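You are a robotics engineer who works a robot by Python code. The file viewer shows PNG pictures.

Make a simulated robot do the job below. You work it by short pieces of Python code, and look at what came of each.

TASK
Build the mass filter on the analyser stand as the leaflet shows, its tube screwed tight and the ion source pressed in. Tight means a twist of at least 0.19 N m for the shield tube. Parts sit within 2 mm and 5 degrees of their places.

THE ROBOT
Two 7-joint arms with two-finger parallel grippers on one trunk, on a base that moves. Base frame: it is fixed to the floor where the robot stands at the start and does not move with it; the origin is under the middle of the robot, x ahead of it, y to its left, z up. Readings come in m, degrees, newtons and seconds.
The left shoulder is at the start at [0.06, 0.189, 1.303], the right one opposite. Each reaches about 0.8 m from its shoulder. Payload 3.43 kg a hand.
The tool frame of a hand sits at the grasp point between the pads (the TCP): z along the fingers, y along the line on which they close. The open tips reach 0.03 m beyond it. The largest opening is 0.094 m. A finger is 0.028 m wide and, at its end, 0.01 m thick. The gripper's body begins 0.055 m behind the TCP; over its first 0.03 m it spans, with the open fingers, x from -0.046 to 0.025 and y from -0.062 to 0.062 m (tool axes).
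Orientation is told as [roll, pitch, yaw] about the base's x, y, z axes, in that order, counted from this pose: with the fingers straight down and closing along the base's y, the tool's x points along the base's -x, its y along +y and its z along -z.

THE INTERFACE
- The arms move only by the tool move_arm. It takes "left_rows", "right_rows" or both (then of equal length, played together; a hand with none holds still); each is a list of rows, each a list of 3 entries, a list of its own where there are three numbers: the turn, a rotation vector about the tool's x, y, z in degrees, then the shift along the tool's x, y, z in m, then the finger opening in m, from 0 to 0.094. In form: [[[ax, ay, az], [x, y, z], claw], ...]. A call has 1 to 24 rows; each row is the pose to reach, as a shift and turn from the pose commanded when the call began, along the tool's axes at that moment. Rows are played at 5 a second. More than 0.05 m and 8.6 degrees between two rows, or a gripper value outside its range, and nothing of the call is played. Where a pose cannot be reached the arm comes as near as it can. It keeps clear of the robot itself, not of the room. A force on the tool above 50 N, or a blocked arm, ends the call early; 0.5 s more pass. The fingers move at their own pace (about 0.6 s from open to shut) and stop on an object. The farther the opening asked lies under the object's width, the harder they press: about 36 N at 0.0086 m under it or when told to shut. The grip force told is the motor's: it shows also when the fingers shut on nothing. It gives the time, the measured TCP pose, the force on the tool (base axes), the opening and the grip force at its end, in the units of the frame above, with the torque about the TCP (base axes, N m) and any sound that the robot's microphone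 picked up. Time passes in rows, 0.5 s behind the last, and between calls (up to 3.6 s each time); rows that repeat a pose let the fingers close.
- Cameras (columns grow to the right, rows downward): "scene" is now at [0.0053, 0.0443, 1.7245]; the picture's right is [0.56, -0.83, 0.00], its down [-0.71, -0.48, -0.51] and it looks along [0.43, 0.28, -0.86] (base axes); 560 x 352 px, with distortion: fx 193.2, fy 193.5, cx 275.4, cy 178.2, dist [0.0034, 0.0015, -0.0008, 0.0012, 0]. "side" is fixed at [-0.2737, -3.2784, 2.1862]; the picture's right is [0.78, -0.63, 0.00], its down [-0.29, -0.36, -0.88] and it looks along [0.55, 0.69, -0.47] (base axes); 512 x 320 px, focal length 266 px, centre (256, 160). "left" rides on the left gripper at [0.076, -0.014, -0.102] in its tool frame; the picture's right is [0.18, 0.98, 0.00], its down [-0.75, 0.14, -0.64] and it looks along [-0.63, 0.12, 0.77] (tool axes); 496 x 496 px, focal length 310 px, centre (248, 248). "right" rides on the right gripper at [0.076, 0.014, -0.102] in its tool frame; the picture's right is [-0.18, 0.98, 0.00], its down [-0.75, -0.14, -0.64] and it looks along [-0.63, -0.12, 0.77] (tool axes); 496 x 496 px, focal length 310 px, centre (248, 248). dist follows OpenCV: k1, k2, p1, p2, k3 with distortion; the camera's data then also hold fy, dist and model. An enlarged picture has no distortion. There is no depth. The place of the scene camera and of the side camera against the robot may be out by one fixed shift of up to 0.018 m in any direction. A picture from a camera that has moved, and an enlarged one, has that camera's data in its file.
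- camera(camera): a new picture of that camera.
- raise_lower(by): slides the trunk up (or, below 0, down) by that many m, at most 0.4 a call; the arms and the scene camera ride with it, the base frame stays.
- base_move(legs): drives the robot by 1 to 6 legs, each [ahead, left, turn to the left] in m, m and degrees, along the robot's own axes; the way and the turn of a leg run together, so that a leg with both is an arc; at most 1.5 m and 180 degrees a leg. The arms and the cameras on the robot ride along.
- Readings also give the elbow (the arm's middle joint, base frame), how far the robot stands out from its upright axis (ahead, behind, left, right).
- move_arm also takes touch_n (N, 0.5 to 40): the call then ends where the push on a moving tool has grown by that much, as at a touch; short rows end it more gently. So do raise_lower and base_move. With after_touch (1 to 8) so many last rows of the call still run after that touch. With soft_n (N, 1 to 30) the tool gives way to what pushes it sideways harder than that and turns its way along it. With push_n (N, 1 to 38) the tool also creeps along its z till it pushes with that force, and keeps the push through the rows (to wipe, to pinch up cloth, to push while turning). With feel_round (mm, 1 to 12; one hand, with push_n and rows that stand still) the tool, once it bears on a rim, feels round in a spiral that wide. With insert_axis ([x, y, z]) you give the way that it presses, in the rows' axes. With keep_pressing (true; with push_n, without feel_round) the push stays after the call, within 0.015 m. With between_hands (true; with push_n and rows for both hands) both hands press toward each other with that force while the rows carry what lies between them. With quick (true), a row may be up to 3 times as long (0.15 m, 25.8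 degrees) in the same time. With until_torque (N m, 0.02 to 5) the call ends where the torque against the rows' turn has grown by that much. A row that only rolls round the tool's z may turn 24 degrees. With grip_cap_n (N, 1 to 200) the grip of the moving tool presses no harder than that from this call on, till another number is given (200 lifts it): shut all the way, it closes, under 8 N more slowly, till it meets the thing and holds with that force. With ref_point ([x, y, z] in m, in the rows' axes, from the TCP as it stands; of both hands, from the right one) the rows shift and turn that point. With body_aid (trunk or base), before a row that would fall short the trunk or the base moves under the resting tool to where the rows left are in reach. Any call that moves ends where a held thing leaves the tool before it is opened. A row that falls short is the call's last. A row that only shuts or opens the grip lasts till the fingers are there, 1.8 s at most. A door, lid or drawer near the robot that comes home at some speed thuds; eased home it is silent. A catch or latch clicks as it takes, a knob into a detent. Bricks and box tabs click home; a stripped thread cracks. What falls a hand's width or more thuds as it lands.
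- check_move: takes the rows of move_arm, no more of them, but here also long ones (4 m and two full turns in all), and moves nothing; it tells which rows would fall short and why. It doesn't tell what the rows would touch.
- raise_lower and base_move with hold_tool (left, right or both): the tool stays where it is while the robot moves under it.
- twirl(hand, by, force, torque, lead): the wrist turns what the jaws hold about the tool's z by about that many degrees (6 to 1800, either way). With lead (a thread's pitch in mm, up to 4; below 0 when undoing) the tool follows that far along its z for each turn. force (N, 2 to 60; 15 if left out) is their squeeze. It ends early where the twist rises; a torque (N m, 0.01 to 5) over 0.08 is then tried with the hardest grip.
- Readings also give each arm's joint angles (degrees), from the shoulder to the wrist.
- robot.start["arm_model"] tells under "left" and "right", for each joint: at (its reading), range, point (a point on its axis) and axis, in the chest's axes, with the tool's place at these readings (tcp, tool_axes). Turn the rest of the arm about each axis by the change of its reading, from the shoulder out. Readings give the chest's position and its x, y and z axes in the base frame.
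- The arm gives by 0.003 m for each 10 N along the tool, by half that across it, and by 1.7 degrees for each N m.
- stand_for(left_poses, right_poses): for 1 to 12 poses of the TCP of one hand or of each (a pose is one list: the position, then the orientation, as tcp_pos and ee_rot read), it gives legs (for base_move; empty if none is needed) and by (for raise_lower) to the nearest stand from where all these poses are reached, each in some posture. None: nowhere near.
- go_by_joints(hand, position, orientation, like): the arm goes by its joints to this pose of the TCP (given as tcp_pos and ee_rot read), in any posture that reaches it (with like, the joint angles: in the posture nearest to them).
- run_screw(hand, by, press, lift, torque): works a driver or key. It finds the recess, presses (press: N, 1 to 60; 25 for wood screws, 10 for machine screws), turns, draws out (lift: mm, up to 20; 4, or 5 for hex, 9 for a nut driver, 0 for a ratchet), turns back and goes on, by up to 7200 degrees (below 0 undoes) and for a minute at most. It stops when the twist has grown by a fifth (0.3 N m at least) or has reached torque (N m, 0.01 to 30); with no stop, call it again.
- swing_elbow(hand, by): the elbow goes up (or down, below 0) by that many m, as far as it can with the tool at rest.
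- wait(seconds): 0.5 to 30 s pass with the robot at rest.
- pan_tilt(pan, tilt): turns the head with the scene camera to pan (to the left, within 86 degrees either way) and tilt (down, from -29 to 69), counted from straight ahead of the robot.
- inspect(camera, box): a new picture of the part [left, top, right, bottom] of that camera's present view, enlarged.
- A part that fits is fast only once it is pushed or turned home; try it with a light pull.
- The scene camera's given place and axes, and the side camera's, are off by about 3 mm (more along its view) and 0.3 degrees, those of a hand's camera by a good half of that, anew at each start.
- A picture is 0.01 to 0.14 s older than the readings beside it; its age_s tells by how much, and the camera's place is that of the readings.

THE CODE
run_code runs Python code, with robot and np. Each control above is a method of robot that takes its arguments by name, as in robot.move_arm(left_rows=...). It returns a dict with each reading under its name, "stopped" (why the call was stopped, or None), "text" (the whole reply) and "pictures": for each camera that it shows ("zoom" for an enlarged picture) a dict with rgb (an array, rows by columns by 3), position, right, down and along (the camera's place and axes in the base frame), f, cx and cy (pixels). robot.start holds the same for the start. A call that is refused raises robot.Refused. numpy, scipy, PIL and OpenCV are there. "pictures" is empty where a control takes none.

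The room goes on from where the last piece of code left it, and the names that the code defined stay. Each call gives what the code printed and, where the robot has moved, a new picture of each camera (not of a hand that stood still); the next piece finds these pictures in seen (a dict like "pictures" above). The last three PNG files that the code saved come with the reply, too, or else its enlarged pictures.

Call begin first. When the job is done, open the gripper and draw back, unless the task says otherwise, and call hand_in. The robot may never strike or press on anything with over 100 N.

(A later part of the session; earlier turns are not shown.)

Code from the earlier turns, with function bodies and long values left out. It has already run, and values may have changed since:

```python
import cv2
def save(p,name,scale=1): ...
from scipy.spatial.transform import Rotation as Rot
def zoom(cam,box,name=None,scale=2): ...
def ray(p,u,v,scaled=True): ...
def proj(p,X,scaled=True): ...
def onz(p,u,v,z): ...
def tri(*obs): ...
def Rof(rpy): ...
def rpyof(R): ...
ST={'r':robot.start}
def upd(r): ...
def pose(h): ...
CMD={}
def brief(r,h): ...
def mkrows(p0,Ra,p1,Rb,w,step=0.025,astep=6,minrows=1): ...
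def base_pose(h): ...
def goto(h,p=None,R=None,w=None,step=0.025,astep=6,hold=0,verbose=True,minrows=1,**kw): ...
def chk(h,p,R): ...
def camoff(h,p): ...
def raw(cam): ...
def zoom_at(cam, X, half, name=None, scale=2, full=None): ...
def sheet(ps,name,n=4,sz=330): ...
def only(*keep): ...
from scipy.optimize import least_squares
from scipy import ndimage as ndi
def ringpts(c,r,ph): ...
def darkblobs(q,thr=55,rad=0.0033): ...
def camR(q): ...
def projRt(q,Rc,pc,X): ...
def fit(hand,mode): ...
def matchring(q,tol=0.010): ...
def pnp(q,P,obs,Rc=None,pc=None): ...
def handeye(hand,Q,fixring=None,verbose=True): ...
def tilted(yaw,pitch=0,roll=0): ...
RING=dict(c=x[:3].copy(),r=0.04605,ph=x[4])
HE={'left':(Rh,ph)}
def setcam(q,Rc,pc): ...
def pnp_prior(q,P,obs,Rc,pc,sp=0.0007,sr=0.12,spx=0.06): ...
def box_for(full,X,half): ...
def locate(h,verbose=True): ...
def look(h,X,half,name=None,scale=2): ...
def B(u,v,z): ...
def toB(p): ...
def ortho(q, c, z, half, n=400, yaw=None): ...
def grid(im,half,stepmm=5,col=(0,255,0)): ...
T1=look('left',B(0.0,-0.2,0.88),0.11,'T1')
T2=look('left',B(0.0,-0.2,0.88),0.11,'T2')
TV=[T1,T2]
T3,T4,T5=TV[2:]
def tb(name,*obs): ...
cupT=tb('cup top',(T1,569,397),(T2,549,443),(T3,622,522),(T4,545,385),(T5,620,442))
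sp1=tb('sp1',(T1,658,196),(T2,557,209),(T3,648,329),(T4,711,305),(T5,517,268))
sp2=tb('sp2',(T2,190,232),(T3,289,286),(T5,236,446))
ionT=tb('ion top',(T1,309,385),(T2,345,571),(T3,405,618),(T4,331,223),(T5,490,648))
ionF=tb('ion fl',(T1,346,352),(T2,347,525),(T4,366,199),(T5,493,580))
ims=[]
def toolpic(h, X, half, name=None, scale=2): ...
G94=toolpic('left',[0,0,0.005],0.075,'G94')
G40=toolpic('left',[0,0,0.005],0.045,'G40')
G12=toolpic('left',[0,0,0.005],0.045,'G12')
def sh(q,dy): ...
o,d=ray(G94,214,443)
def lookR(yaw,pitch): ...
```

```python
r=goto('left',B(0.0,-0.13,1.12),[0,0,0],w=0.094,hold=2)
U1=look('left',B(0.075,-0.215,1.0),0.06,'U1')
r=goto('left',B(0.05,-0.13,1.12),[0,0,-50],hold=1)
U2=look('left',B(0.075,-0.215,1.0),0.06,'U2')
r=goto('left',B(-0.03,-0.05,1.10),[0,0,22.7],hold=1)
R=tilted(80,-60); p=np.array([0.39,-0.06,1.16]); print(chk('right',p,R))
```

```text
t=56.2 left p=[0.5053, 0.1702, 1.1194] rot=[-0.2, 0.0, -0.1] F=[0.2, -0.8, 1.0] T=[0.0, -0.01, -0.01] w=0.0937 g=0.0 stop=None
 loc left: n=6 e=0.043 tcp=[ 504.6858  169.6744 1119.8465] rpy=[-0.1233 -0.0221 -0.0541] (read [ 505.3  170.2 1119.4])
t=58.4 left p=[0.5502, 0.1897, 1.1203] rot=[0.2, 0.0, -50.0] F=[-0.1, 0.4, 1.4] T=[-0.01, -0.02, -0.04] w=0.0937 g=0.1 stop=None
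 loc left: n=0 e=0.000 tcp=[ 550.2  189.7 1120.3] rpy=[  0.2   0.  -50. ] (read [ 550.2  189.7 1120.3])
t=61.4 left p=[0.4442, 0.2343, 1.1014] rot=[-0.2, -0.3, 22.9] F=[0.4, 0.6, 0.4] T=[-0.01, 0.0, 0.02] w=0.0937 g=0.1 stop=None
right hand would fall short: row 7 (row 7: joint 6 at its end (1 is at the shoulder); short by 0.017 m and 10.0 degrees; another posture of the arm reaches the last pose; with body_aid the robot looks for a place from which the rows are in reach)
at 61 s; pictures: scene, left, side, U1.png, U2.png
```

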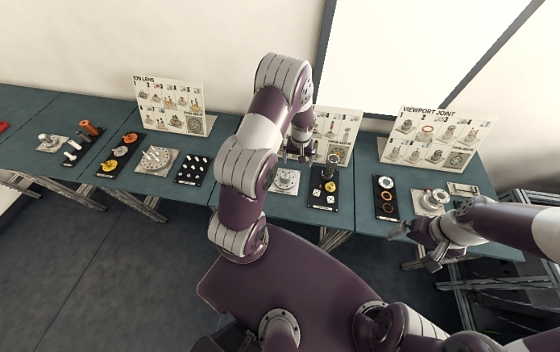

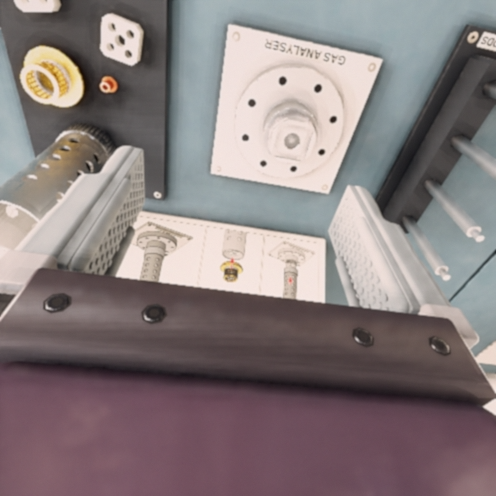

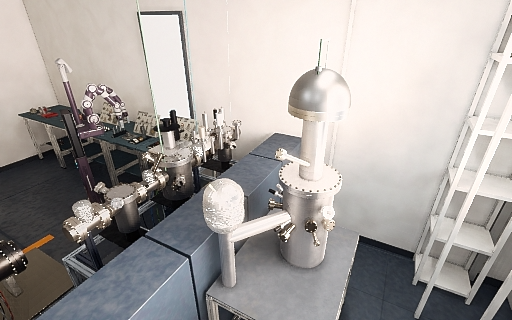

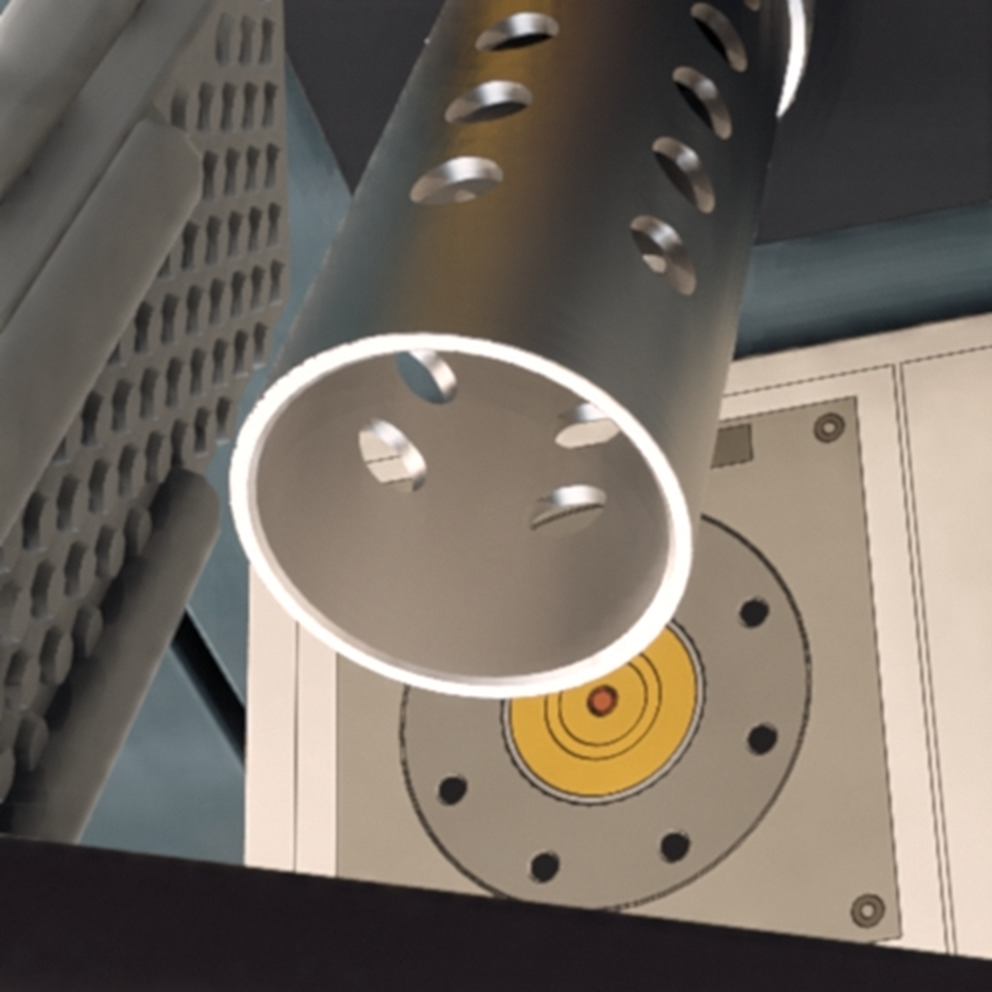

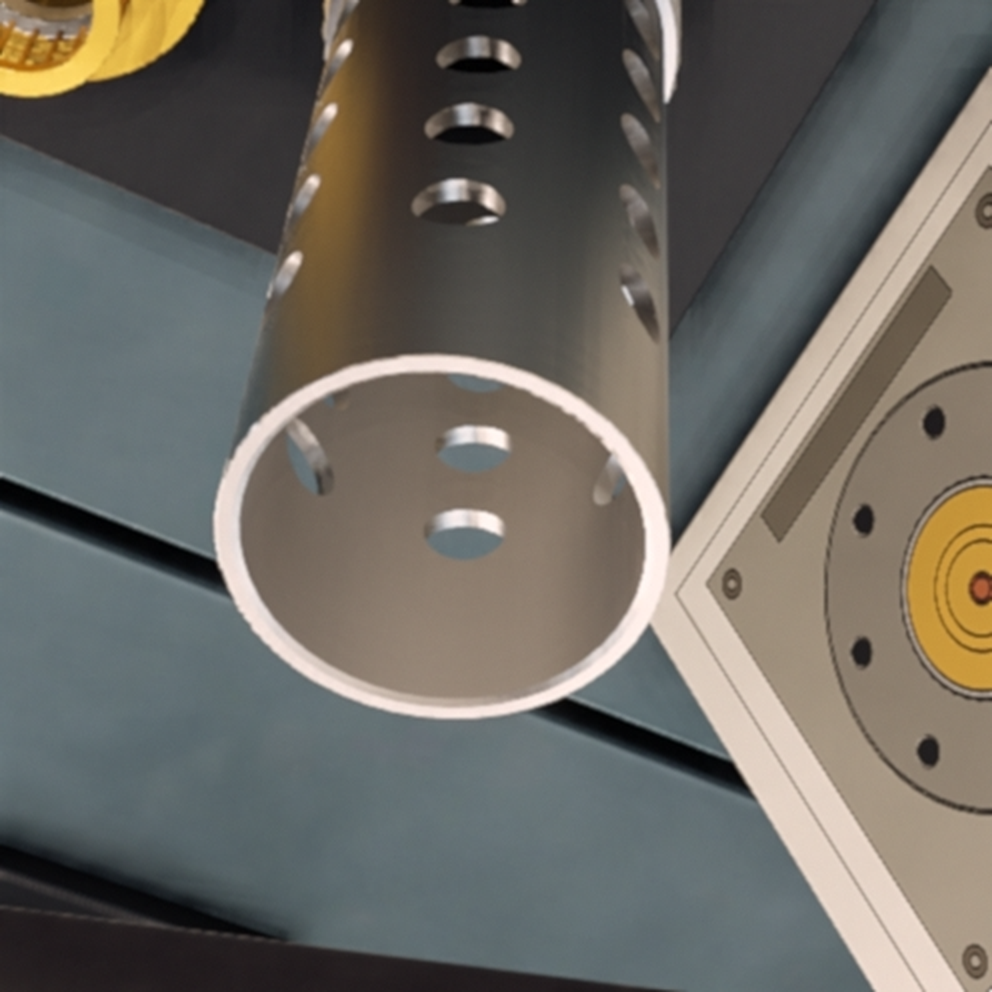

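```python
def fitcirc(obs,x0,fixz=None,fixr=None):
    def res(x):
        z=x[2] if fixz is None else fixz; r=x[3] if fixr is None else fixr
        o=[np.linalg.norm(onz(q,u,v,z)[:2]-x[:2])-r for q,pts in obs for u,v in pts]
        return np.array(o+[(x[2]-z),(x[3]-r)])*1000
    s=least_squares(res,np.array(x0,float),x_scale=1e-3); return s.x,np.sqrt(np.mean(s.fun**2))
x,e=fitcirc([(U1,[(230,482),(420,333),(692,548),(500,698),(296,357),(610,390),(640,655),(300,617)]),(U2,[(214,522),(432,354),(670,553),(445,719),(280,396),(600,411),(610,671),(275,650)])],[0.606,0.118,1.01,0.025])
print(x,e,toB(x[:3])); TUBE=x.copy()
R=tilted(70,-50); p=np.array([0.42,-0.02,1.16]); print(chk('right',p,R))
R=tilted(90,-50); p=np.array([0.45,-0.02,1.18]); print(chk('right',p,R))
```

```text
[0.5978 0.1198 1.0149 0.0262] 0.5039150705005787 [ 0.0686 -0.2137  1.0149]
every row is in reach
every row is in reach
at 61 s; pictures: scene, side
```

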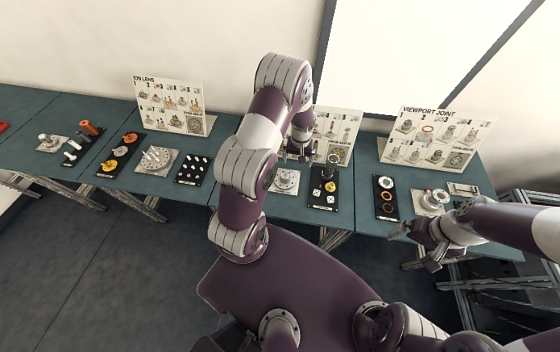

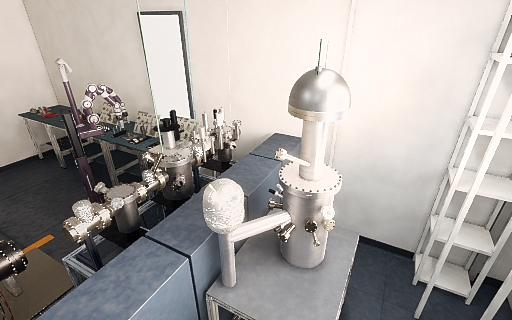

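```python
R=tilted(100,-50); p=np.array([0.49,0.0,1.22]); print(chk('right',p,R))
r=goto('right',p,R,hold=1)
print(r['right_joint angles'])
t,Rl=pose('left')
side=look('right',t+[0,0,0.05],0.14,'side')
im=cv2.resize(side['rgb'],None,fx=2,fy=2,interpolation=cv2.INTER_CUBIC)
for xx in (-0.046,0,0.025,0.076):
  for zz in np.arange(-0.16,0.04,0.02):
    for yy,c in ((0,(0,255,0)),):
        u,v=proj(side,t+Rl@[xx,yy,zz]); cv2.drawMarker(im,(int(u),int(v)),c,cv2.MARKER_CROSS,8,1)
save(im,'side2.png')
```

```text
right hand would fall short: row 7, 8 (row 7: joint 6 at its end (1 is at the shoulder); short by 0.009 m and 3.0 degrees; another posture of the arm reaches the last pose; with body_aid the robot looks for a place from which the rows are in reach)
t=65.3 right p=[0.4594, -0.0329, 1.2172] rot=[8.5, -43.2, 79.2] F=[0.2, 0.1, 0.2] T=[0.0, -0.01, -0.03] w=0.0942 g=0.1 stop=None
[-2.0, 21.1, 28.0, 91.0, 56.7, 56.0, -120.5]
 loc right: n=6 e=0.019
at 65 s; pictures: scene, right, side, side.png, side2.png
```

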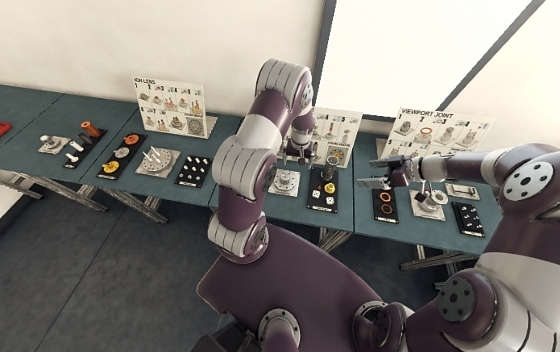

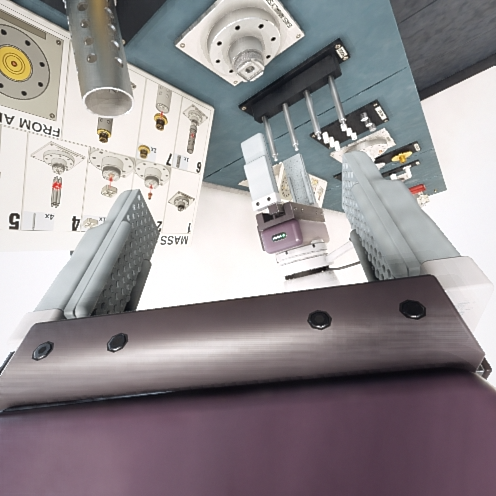

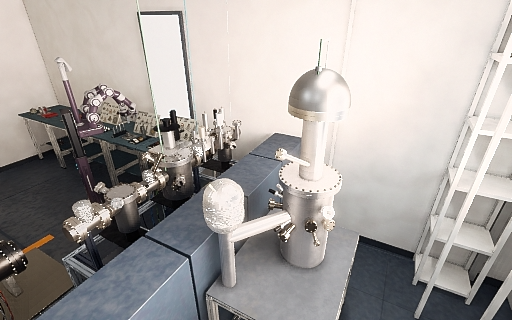

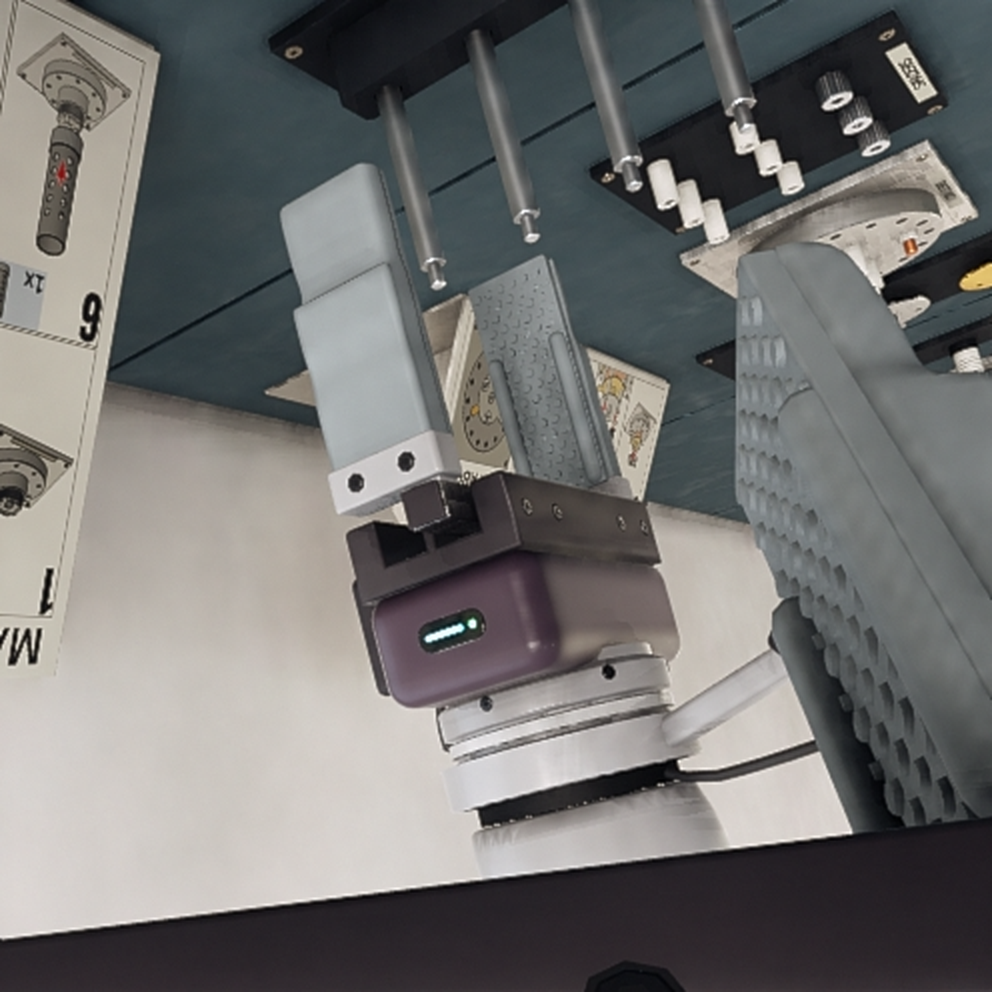

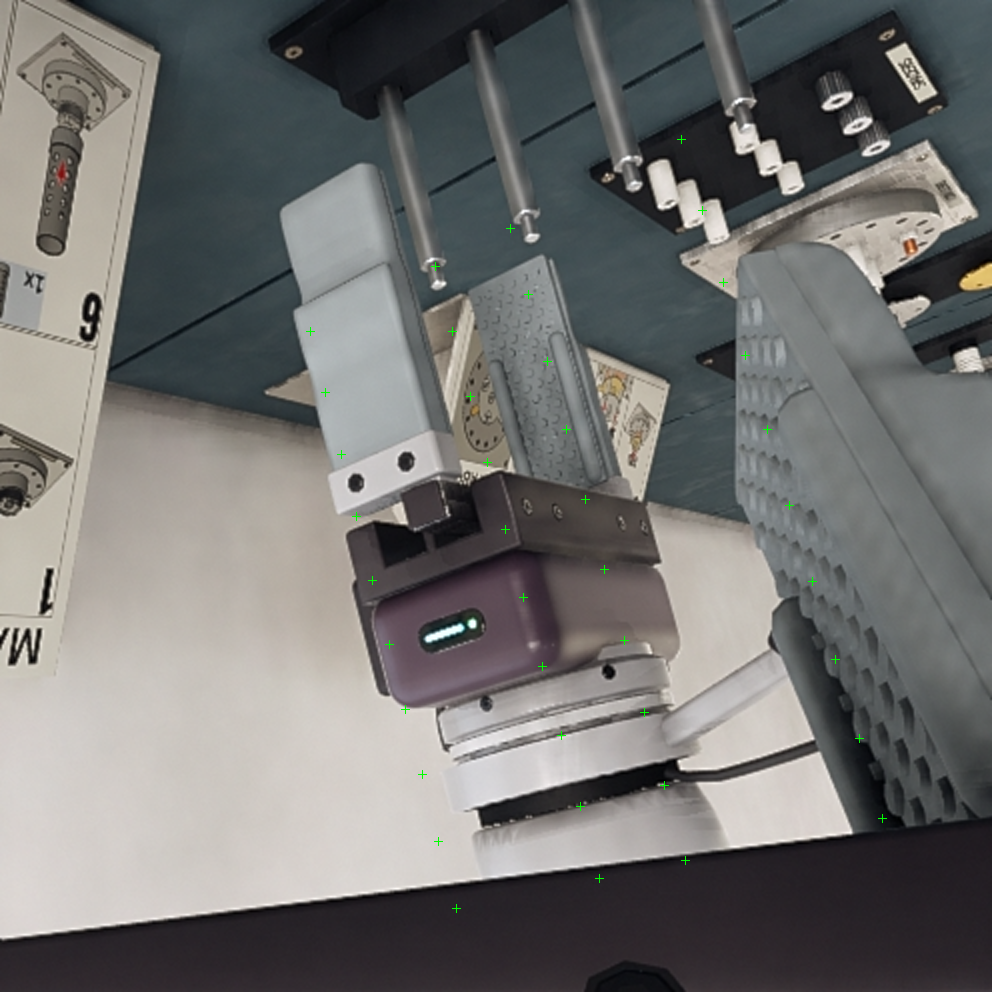

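```python
_goto=goto
def goto(h,p=None,R=None,w=None,check=True,**kw):
    if h in CMD:
        t,Rm=pose(h)
        if np.linalg.norm(t-CMD[h][0])>0.008 or np.linalg.norm(Rot.from_matrix(Rm.T@CMD[h][1]).as_rotvec(degrees=True))>2.5:
            print('resync',h); CMD.pop(h)
    p0,Ra=base_pose(h)
    pp=p0 if p is None else np.array(p,float); RR=Ra if R is None else np.array(R,float)
    if RR.shape==(3,): RR=Rof(RR)
    if check and (np.linalg.norm(pp-p0)>0.02 or np.linalg.norm(Rot.from_matrix(Ra.T@RR).as_rotvec(degrees=True))>8):
        c=chk(h,pp,RR)
        if 'every row' not in c: raise RuntimeError(c)
    return _goto(h,pp,RR,w,**kw)
CMD.pop('right',None)
def obs_pose(yaw,pitch,dist,zc,target=None):
    # right camera at horizontal distance dist from the stand axis, height zc
    R=tilted(yaw,pitch); a=np.radians(yaw); tg=RING['c'] if target is None else target
    pc=np.array([tg[0]-dist*np.cos(a),tg[1]-dist*np.sin(a),zc])
    return pc-R@np.array([0.076,0.014,-0.102]),R
for yaw in (70,85,100):
  for pitch in (-30,-40):
    for dist,zc in ((0.28,1.10),(0.50,1.14)):
        p,R=obs_pose(yaw,pitch,dist,zc); print(yaw,pitch,dist,toB(p),chk('right',p,R)[:130])
```

```text
70 -30 0.28 [-0.1004 -0.1294  1.0497] every row is in reach
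70 -30 0.5 [-0.2496 -0.2911  1.0897] every row is in reach
70 -40 0.28 [-0.0957 -0.1243  1.0707] every row is in reach
70 -40 0.5 [-0.2448 -0.286   1.1107] every row is in reach
85 -30 0.28 [-0.0635 -0.151   1.0497] every row is in reach
85 -30 0.5 [-0.1657 -0.3458  1.0897] every row is in reach
85 -40 0.28 [-0.0602 -0.1448  1.0707] every row is in reach
85 -40 0.5 [-0.1625 -0.3396  1.1107] every row is in reach
100 -30 0.28 [-0.0222 -0.1623  1.0497] every row is in reach
100 -30 0.5 [-0.0706 -0.3769  1.0897] every row is in reach
100 -40 0.28 [-0.0207 -0.1555  1.0707] every row is in reach
100 -40 0.5 [-0.0691 -0.3701  1.1107] right hand would fall short: row 2, 3 (row 2: joint 6 at its end (1 is at the shoulder); short by 0.039 m and 5.0 degrees; another
at 65 s; pictures: scene, side
```

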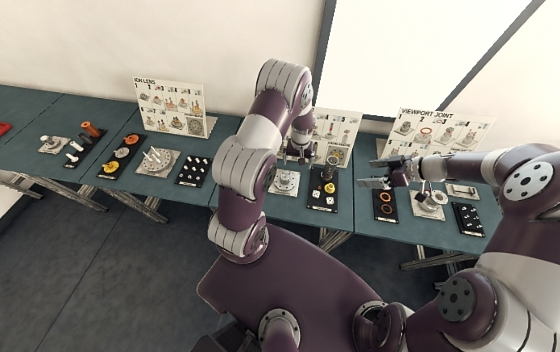

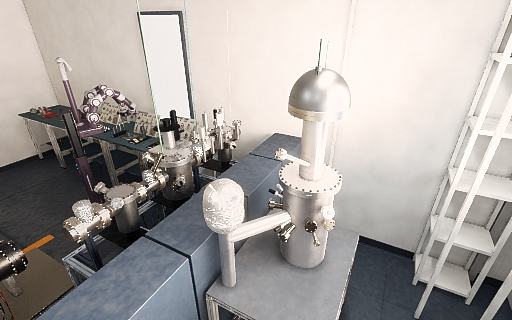

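```python
PARK=obs_pose(97,-28,0.54,1.12); print(toB(PARK[0]))
r=goto('right',*PARK,hold=1)
CUP=np.array([0.5193,0.1179,0.874])
Rc_=tilted(1.5)
r=goto('left',[CUP[0]-0.03,CUP[1],1.08],Rc_,w=0.03)
r=goto('left',[CUP[0]-0.03,CUP[1],0.97],Rc_,hold=1,touch_n=5)
K1=look('left',CUP-[0,0,0.006],0.03,'K1')
K1r=look('right',CUP+[0,0,0.06],0.12,'K1r')
```

```text
[-0.1015 -0.4129  1.0656]
t=67.6 right p=[0.5167, -0.1321, 1.0657] rot=[0.2, -28.0, 96.7] F=[0.0, 1.7, -0.3] T=[-0.03, -0.01, -0.01] w=0.0942 g=0.3 stop=None
t=69.3 left p=[0.4902, 0.122, 1.0801] rot=[-0.2, 0.0, 1.5] F=[0.5, -0.1, -0.2] T=[0.01, 0.02, -0.01] w=0.0295 g=0.1 stop=None
t=74.1 left p=[0.4911, 0.1193, 0.9697] rot=[-0.2, 0.0, 1.6] F=[-1.2, 0.1, -0.4] T=[0.03, 0.01, -0.04] w=0.0295 g=0.1 stop=None
 loc left: n=0 e=0.000 tcp=[491.1 119.3 969.7] rpy=[-0.2  0.   1.6] (read [491.1 119.3 969.7])
 loc right: n=2 e=0.000
at 74 s; pictures: scene, right, left, side, K1.png, K1r.png
```

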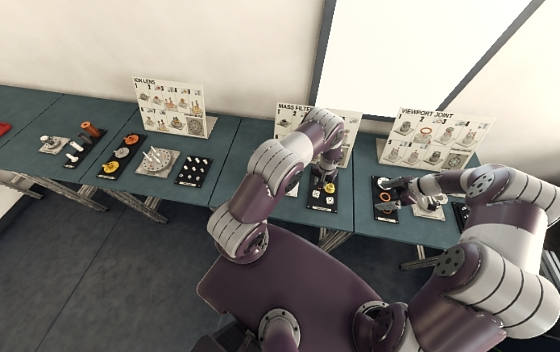

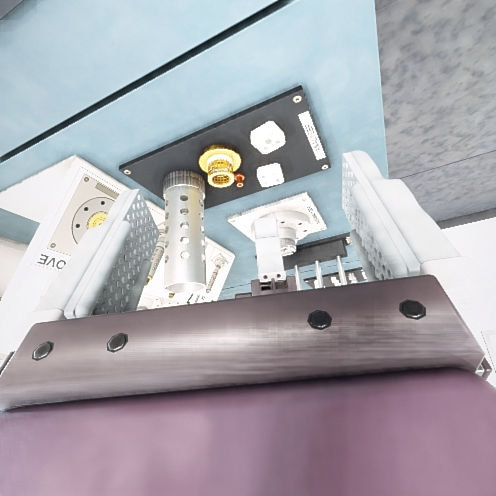

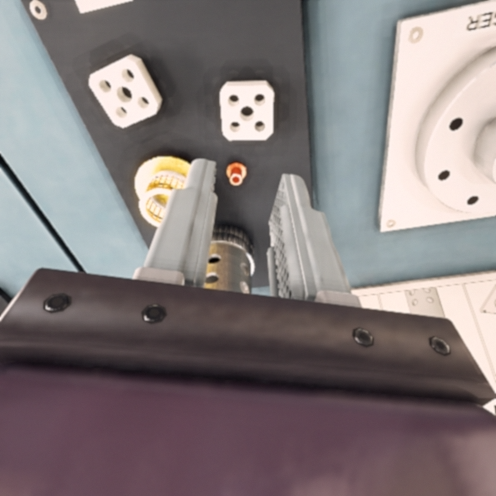

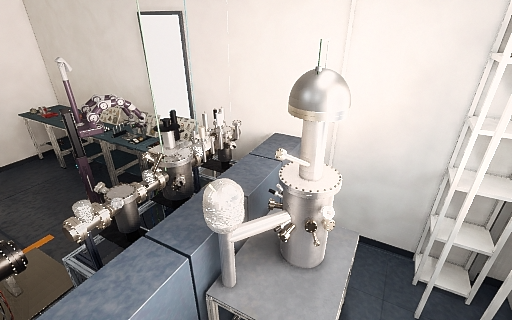

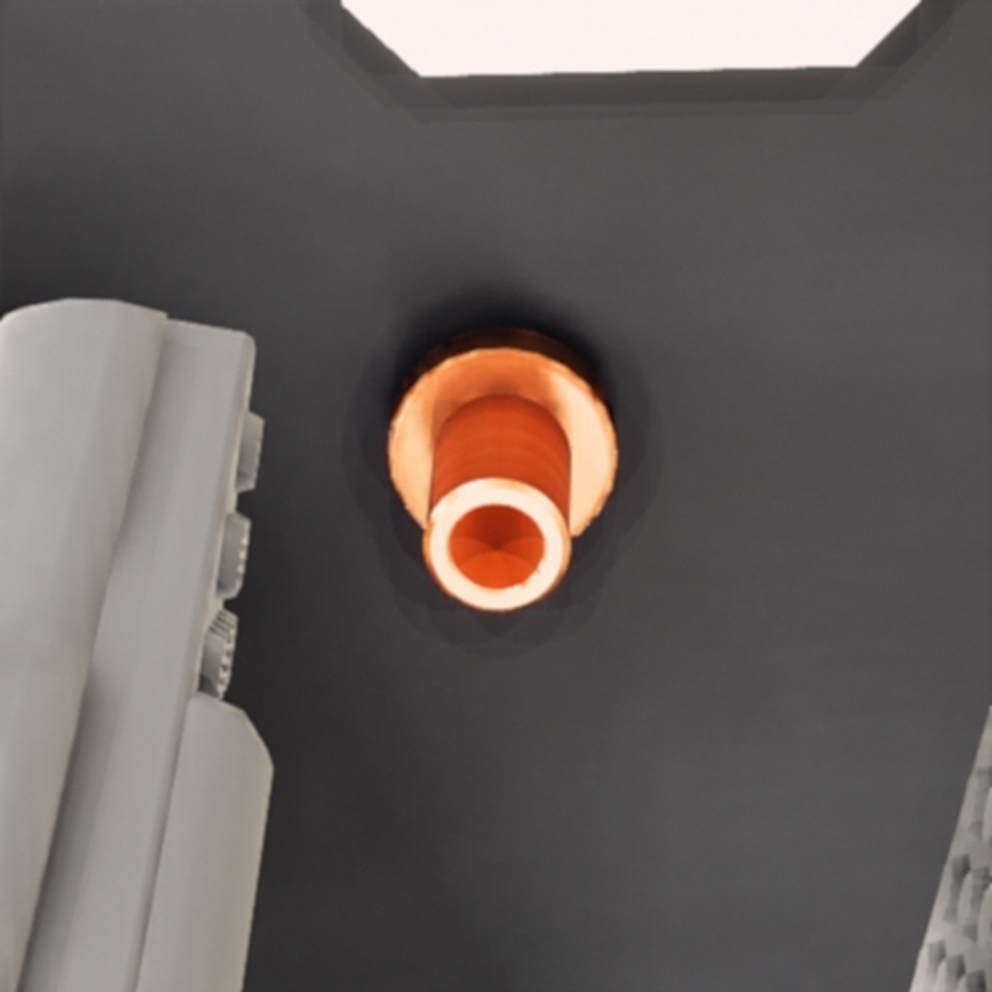

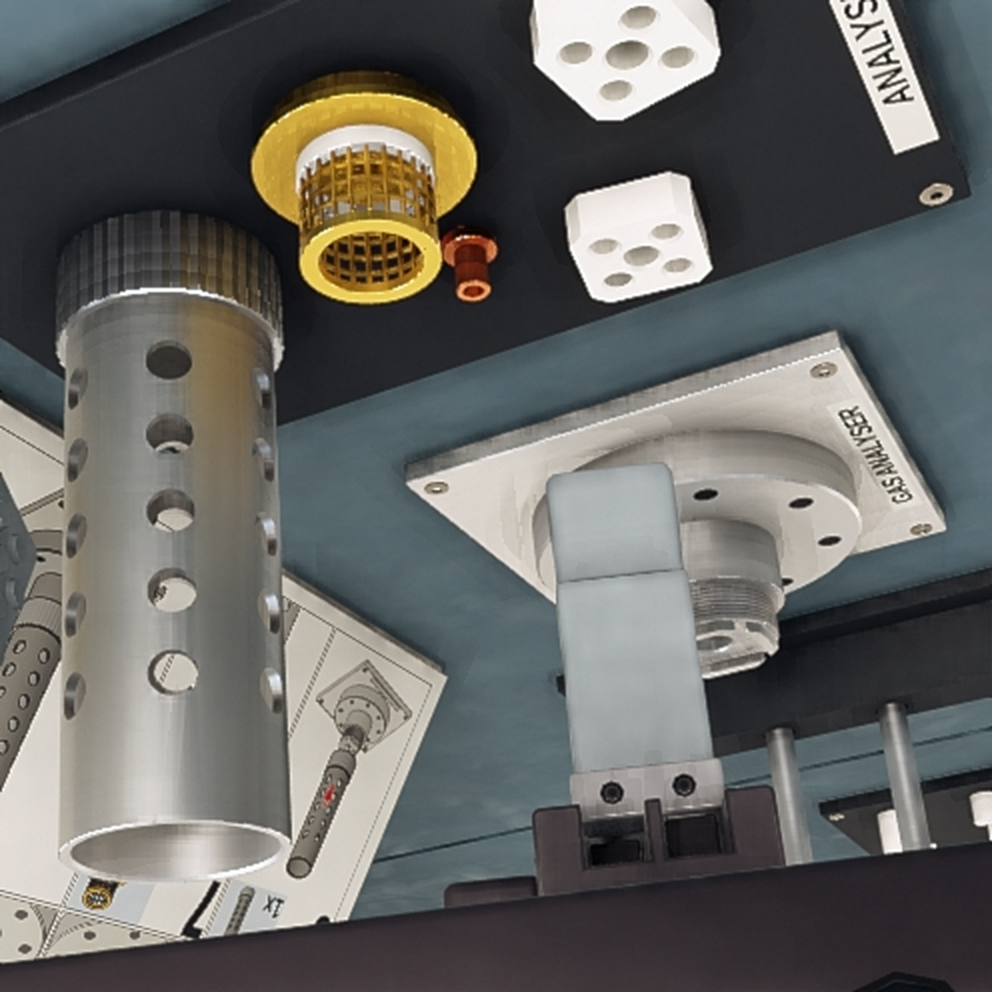

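```python
print(onz(K1,497,545,0.874),onz(K1,503,457,0.862))
print(tri((K1,497,545),(T1,569,397),(T2,549,443),(T4,545,385)))
print(fitcirc([(K1,[(424,545),(571,548),(497,478),(495,612)])],[0.519,0.118,0.874,0.004],fixz=0.874))
print(fitcirc([(K1,[(389,450),(618,455),(505,348),(415,512),(590,520)])],[0.519,0.118,0.862,0.007],fixz=0.862))
print(tri((K1r,473,290),(K1,497,545)))
def rel(h,d,dR=None,w=None,**kw):
    # shift by d (base axes) from the commanded pose
    p0,Ra=base_pose(h); R=Ra if dR is None else Rot.from_rotvec(dR,degrees=True).as_matrix()@Ra
    return goto(h,p0+np.array(d,float),R,w,**kw)
def settle(h,p,R,n=2,use_loc=False,tol=0.0004,**kw):
    R=np.array(R,float)
    if R.shape==(3,): R=Rof(R)
    for i in range(n):
        if use_loc: L=locate(h); t,Rm=L['t'],L['R']
        else: t,Rm=pose(h)
        e=np.array(p)-t; er=Rot.from_matrix(R@Rm.T).as_rotvec(degrees=True)
        if np.linalg.norm(e)<tol and np.linalg.norm(er)<0.15: break
        p0,Ra=base_pose(h)
        r=goto(h,p0+e,Rot.from_rotvec(er,degrees=True).as_matrix()@Ra,hold=2,**kw)
        if h in CMD: CMD[h]=(np.array(p,float),R)
r=goto('left',[CUP[0]-0.007,CUP[1],0.93],Rc_,w=0.018,hold=2,touch_n=4)
settle('left',[CUP[0]-0.005,CUP[1],0.93],Rc_,n=1,touch_n=4)
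K2=look('left',CUP-[0,0,0.0],0.03,'K2')
K2r=look('right',CUP+[0,0,0.06],0.10,'K2r')
```

```text
[0.5194 0.1181 0.874 ] [0.5196 0.1182 0.862 ]
(array([0.5192, 0.1179, 0.8743]), array([0.0002, 0.0001, 0.0005, 0.0003]))
(array([0.5195, 0.1182, 0.874 , 0.0044]), np.float64(0.006010194199373776))
(array([0.5194, 0.1182, 0.862 , 0.007 ]), np.float64(0.06749219906608649))
(array([0.5198, 0.1183, 0.8742]), array([0.0004, 0.0004]))
t=76.5 left p=[0.5132, 0.1211, 0.9304] rot=[-0.2, 0.1, 1.6] F=[0.2, 0.0, 0.2] T=[0.03, 0.02, -0.01] w=0.0176 g=0.1 stop=None
t=77.3 left p=[0.5156, 0.1146, 0.9309] rot=[0.1, -0.4, 1.5] F=[-0.7, -0.3, -0.3] T=[-0.02, 0.0, -0.01] w=0.0176 g=0.0 stop=None
 loc left: n=0 e=0.000 tcp=[515.6 114.6 930.9] rpy=[ 0.1 -0.4  1.5] (read [515.6 114.6 930.9])
 loc right: n=2 e=0.000
at 77 s; pictures: scene, left, side, K2.png, K2r.png
```

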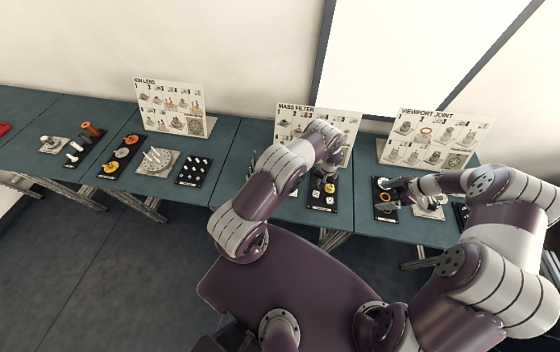

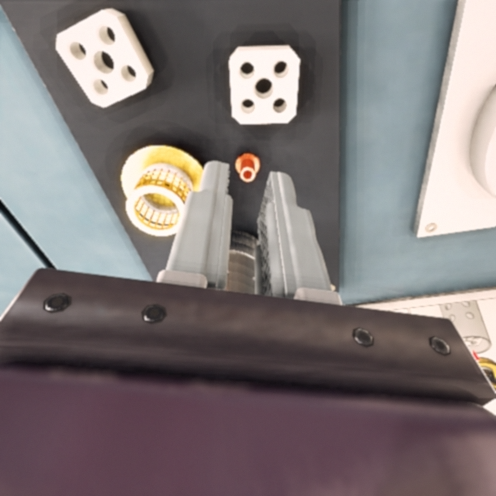

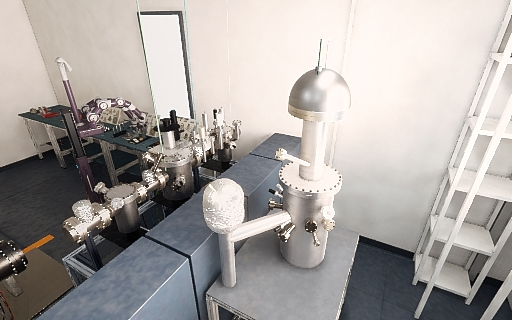

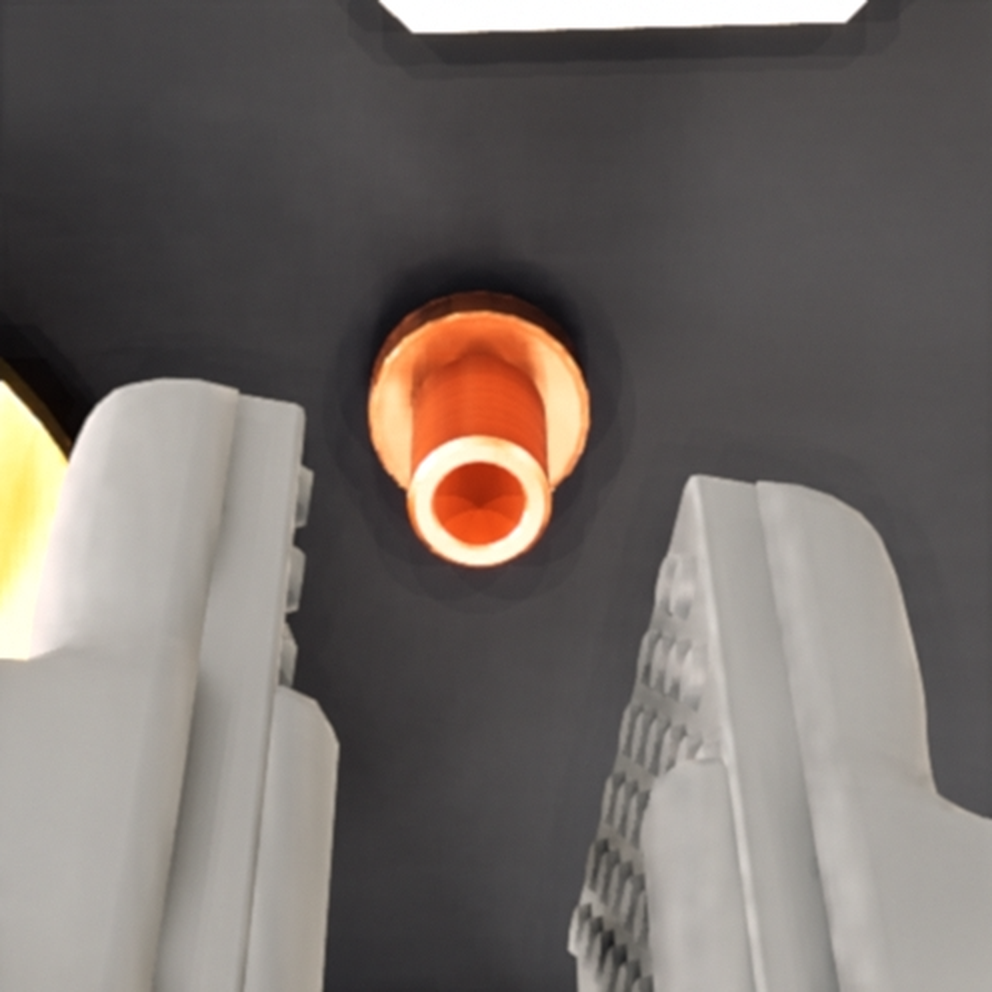

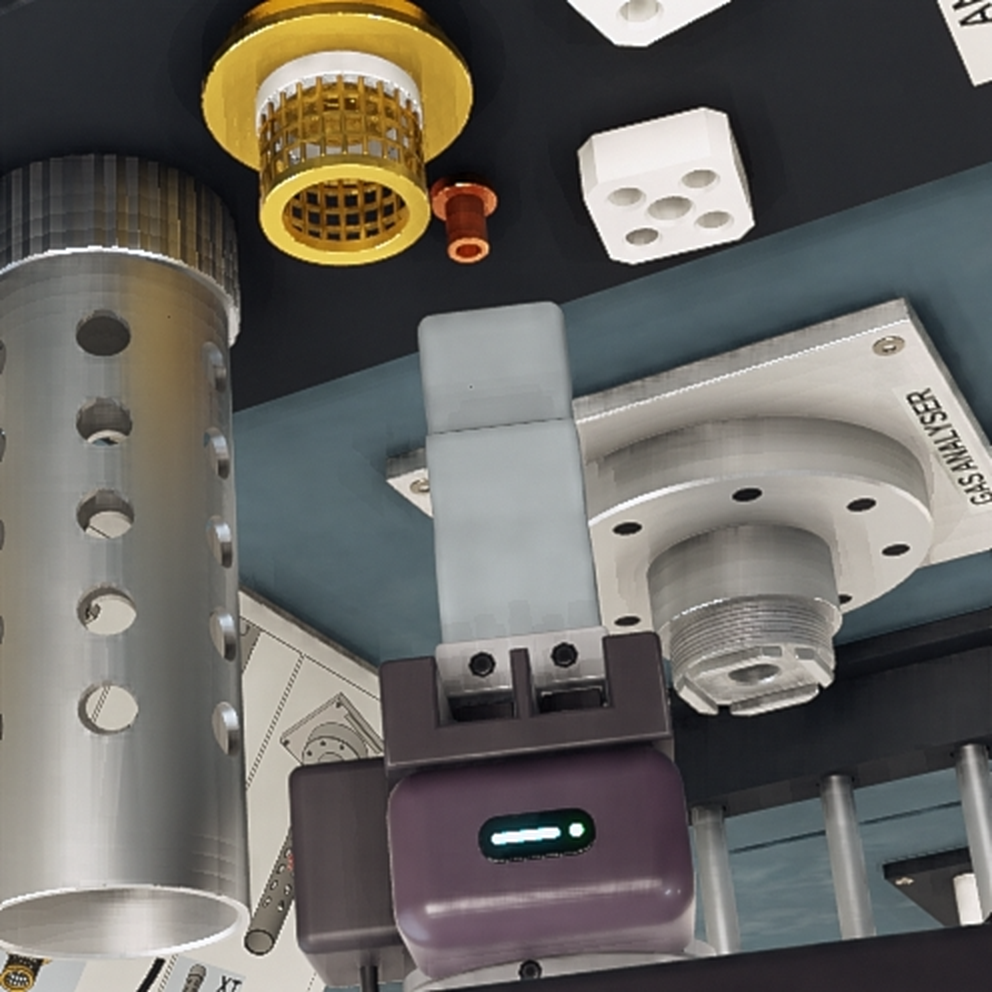

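```python
def wait(s=1.0,h='left'):
    r=upd(robot.wait(seconds=s)); print(brief(r,h)); return r
def cupcheck():
    q=look('left',CUP,0.02); a=q['rgb'].astype(float)
    o=ortho(q,CUP,0.874,0.01,200,yaw=0).astype(float); m=(o[...,2]>150)&(o[...,0]>220)
    lab,n=ndi.label(m); best=None
    for i in range(n):
        mm=ndi.binary_fill_holes(lab==i+1)
        if 3000<mm.sum()<8000: cy,cx=ndi.center_of_mass(mm); best=np.array([-(cy-99.5)*0.1,-(cx-99.5)*0.1])
    if best is not None: print('   true tcp by cup',q['t'][:2]*1000-best)
cupcheck()
for i in range(3): wait(1.0); cupcheck()
r=rel('left',[0,0.002,0],hold=2); cupcheck(); wait(1.0); cupcheck()
r=rel('left',[0,0.001,0],hold=2); cupcheck(); wait(1.0); cupcheck()
print(ST['r']['text'])
```

```text
true tcp by cup [515.0325 115.5317]
t=78.3 left p=[0.5156, 0.1147, 0.931] rot=[0.1, -0.4, 1.5] F=[-0.2, 0.2, -0.1] T=[-0.03, -0.01, -0.02] w=0.0176 g=0.1 stop=None
 loc left: n=0 e=0.000 tcp=[515.6 114.7 931. ] rpy=[ 0.1 -0.4  1.5] (read [515.6 114.7 931. ])
   true tcp by cup [514.9772 115.6091]
t=79.3 left p=[0.5156, 0.1147, 0.931] rot=[0.1, -0.4, 1.5] F=[0.1, -0.2, -0.5] T=[-0.03, 0.0, 0.04] w=0.0176 g=0.0 stop=None
 loc left: n=0 e=0.000 tcp=[515.6 114.7 931. ] rpy=[ 0.1 -0.4  1.5] (read [515.6 114.7 931. ])
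   true tcp by cup [514.9976 115.608 ]
t=80.3 left p=[0.5156, 0.1147, 0.931] rot=[0.1, -0.4, 1.5] F=[0.3, -0.8, 0.6] T=[0.04, 0.02, -0.02] w=0.0176 g=0.1 stop=None
 loc left: n=0 e=0.000 tcp=[515.6 114.7 931. ] rpy=[ 0.1 -0.4  1.5] (read [515.6 114.7 931. ])
   true tcp by cup [515.0072 115.6261]
t=81.0 left p=[0.516, 0.1181, 0.9296] rot=[0.0, -0.4, 1.5] F=[0.5, -0.9, 0.7] T=[0.03, -0.01, -0.03] w=0.0176 g=0.1 stop=None
 loc left: n=0 e=0.000 tcp=[516.  118.1 929.6] rpy=[ 0.  -0.4  1.5] (read [516.  118.1 929.6])
   true tcp by cup [515.1956 117.9319]
t=82.0 left p=[0.516, 0.1179, 0.9297] rot=[0.1, -0.4, 1.5] F=[0.0, -0.2, -0.1] T=[-0.01, -0.01, 0.0] w=0.0176 g=0.0 stop=None
 loc left: n=0 e=0.000 tcp=[516.  117.9 929.7] rpy=[ 0.1 -0.4  1.5] (read [516.  117.9 929.7])
   true tcp by cup [515.1934 117.6943]
t=82.7 left p=[0.5157, 0.1198, 0.9303] rot=[0.0, -0.4, 1.5] F=[-0.4, 0.9, -0.8] T=[0.02, 0.01, 0.03] w=0.0176 g=0.1 stop=None
 loc left: n=0 e=0.000 tcp=[515.7 119.8 930.3] rpy=[ 0.  -0.4  1.5] (read [515.7 119.8 930.3])
   true tcp by cup [514.9031 119.2212]
t=83.7 left p=[0.5157, 0.1197, 0.9303] rot=[0.1, -0.4, 1.5] F=[0.6, 0.4, -0.3] T=[0.01, 0.03, 0.03] w=0.0176 g=0.0 stop=None
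 loc left: n=0 e=0.000 tcp=[515.7 119.7 930.3] rpy=[ 0.1 -0.4  1.5] (read [515.7 119.7 930.3])
   true tcp by cup [514.885  119.0215]
clock: 83.7
left_tcp_pos: [0.5157, 0.1197, 0.9303]
left_ee_rot: [0.1, -0.4, 1.5]
left_force: [0.6, 0.4, -0.3]
left_mean force: [0.32, -0.09, 0.06]
left_torque: [0.01, 0.03, 0.03]
left_width: 0.0176
left_grip_force: 0.0
left_joint angles: [-8.7, 64.2, 25.3, 63.3, -0.3, 26.8, 10.6]
left_elbow: [0.3577, 0.1408, 1.3614]
right_tcp_pos: [0.5172, -0.1325, 1.0656]
right_ee_rot: [0.1, -28.0, 96.7]
right_force: [0.6, -0.7, -0.1]
right_mean force: [0.28, -0.46, 0.21]
right_torque: [-0.02, -0.02, -0.03]
right_width: 0.0942
right_grip_force: 0.0
right_joint angles: [4.7, 47.0, 26.9, 69.6, 37.5, 49.1, -129.7]
right_elbow: [0.3379, -0.21, 1.4471]
trunk travel left (down, up): [-0.898, 0.092]
robot x, y, heading: [0.0022, 0.0004, 0.0]
stands out: [0.584, 0.23, 0.263, 0.287]
chest position: [0.0033, -0.0007, 1.3267]
chest axes: [[1.0, 0.0, -0.0026], [0.0, 1.0, 0.0003], [0.0026, -0.0003, 1.0]]
head pan, tilt: [33.8, 59.1]
at 84 s; pictures: scene, left, side, 209_zoom.png, 212_zoom.png, 215_zoom.png
```

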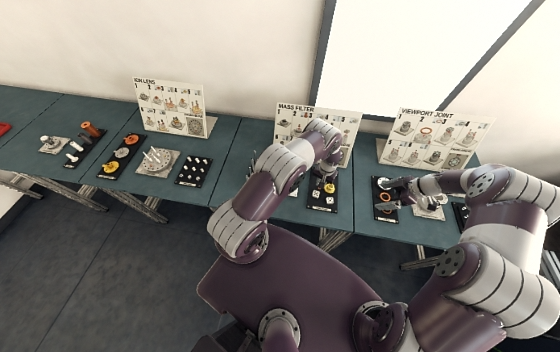

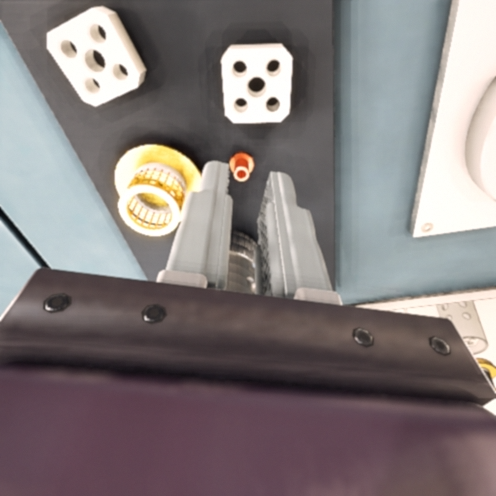

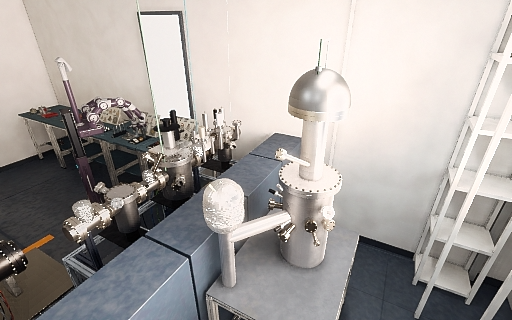

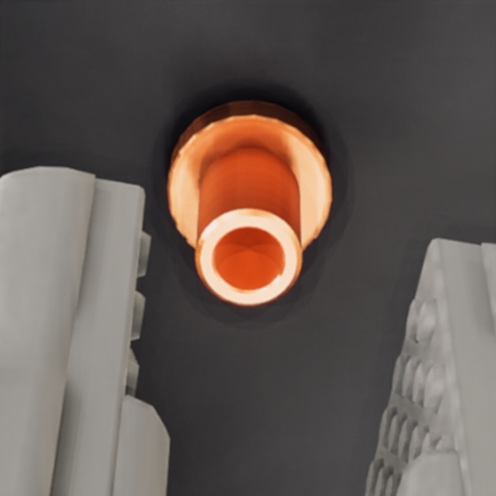

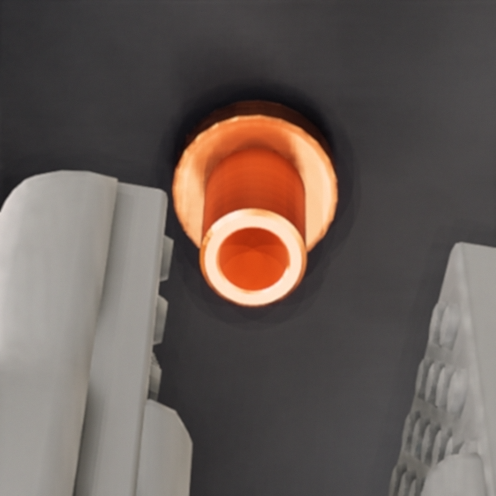

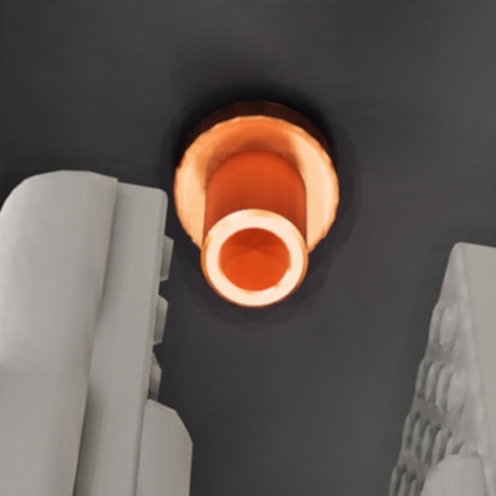

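```python
r=rel('left',[-0.0008,-0.0011,-0.018],dR=[0,0.3,0],hold=2,touch_n=4,step=0.006); cupcheck()
r=rel('left',[0,0,-0.0147],hold=2,touch_n=4,step=0.004); cupcheck()
K3=look('left',CUP,0.025,'K3')
K3r=look('right',CUP+[0,0,0.0],0.04,'K3r')
```

```text
t=85.2 left p=[0.5137, 0.117, 0.913] rot=[0.1, -0.1, 1.7] F=[-0.2, -0.7, 0.2] T=[0.02, 0.01, 0.01] w=0.0176 g=0.0 stop=None
 loc left: n=0 e=0.000 tcp=[513.7 117.  913. ] rpy=[ 0.1 -0.1  1.7] (read [513.7 117.  913. ])
   true tcp by cup [513.9353 116.8508]
t=86.6 left p=[0.5138, 0.1165, 0.8975] rot=[0.1, -0.1, 1.7] F=[0.1, 0.0, -0.7] T=[-0.04, -0.01, 0.01] w=0.0176 g=0.0 stop=None
 loc left: n=0 e=0.000 tcp=[513.8 116.5 897.5] rpy=[ 0.1 -0.1  1.7] (read [513.8 116.5 897.5])
   true tcp by cup [513.9785 117.3778]
 loc right: n=1 e=0.000
at 87 s; pictures: scene, left, side, K3.png, K3r.png
```

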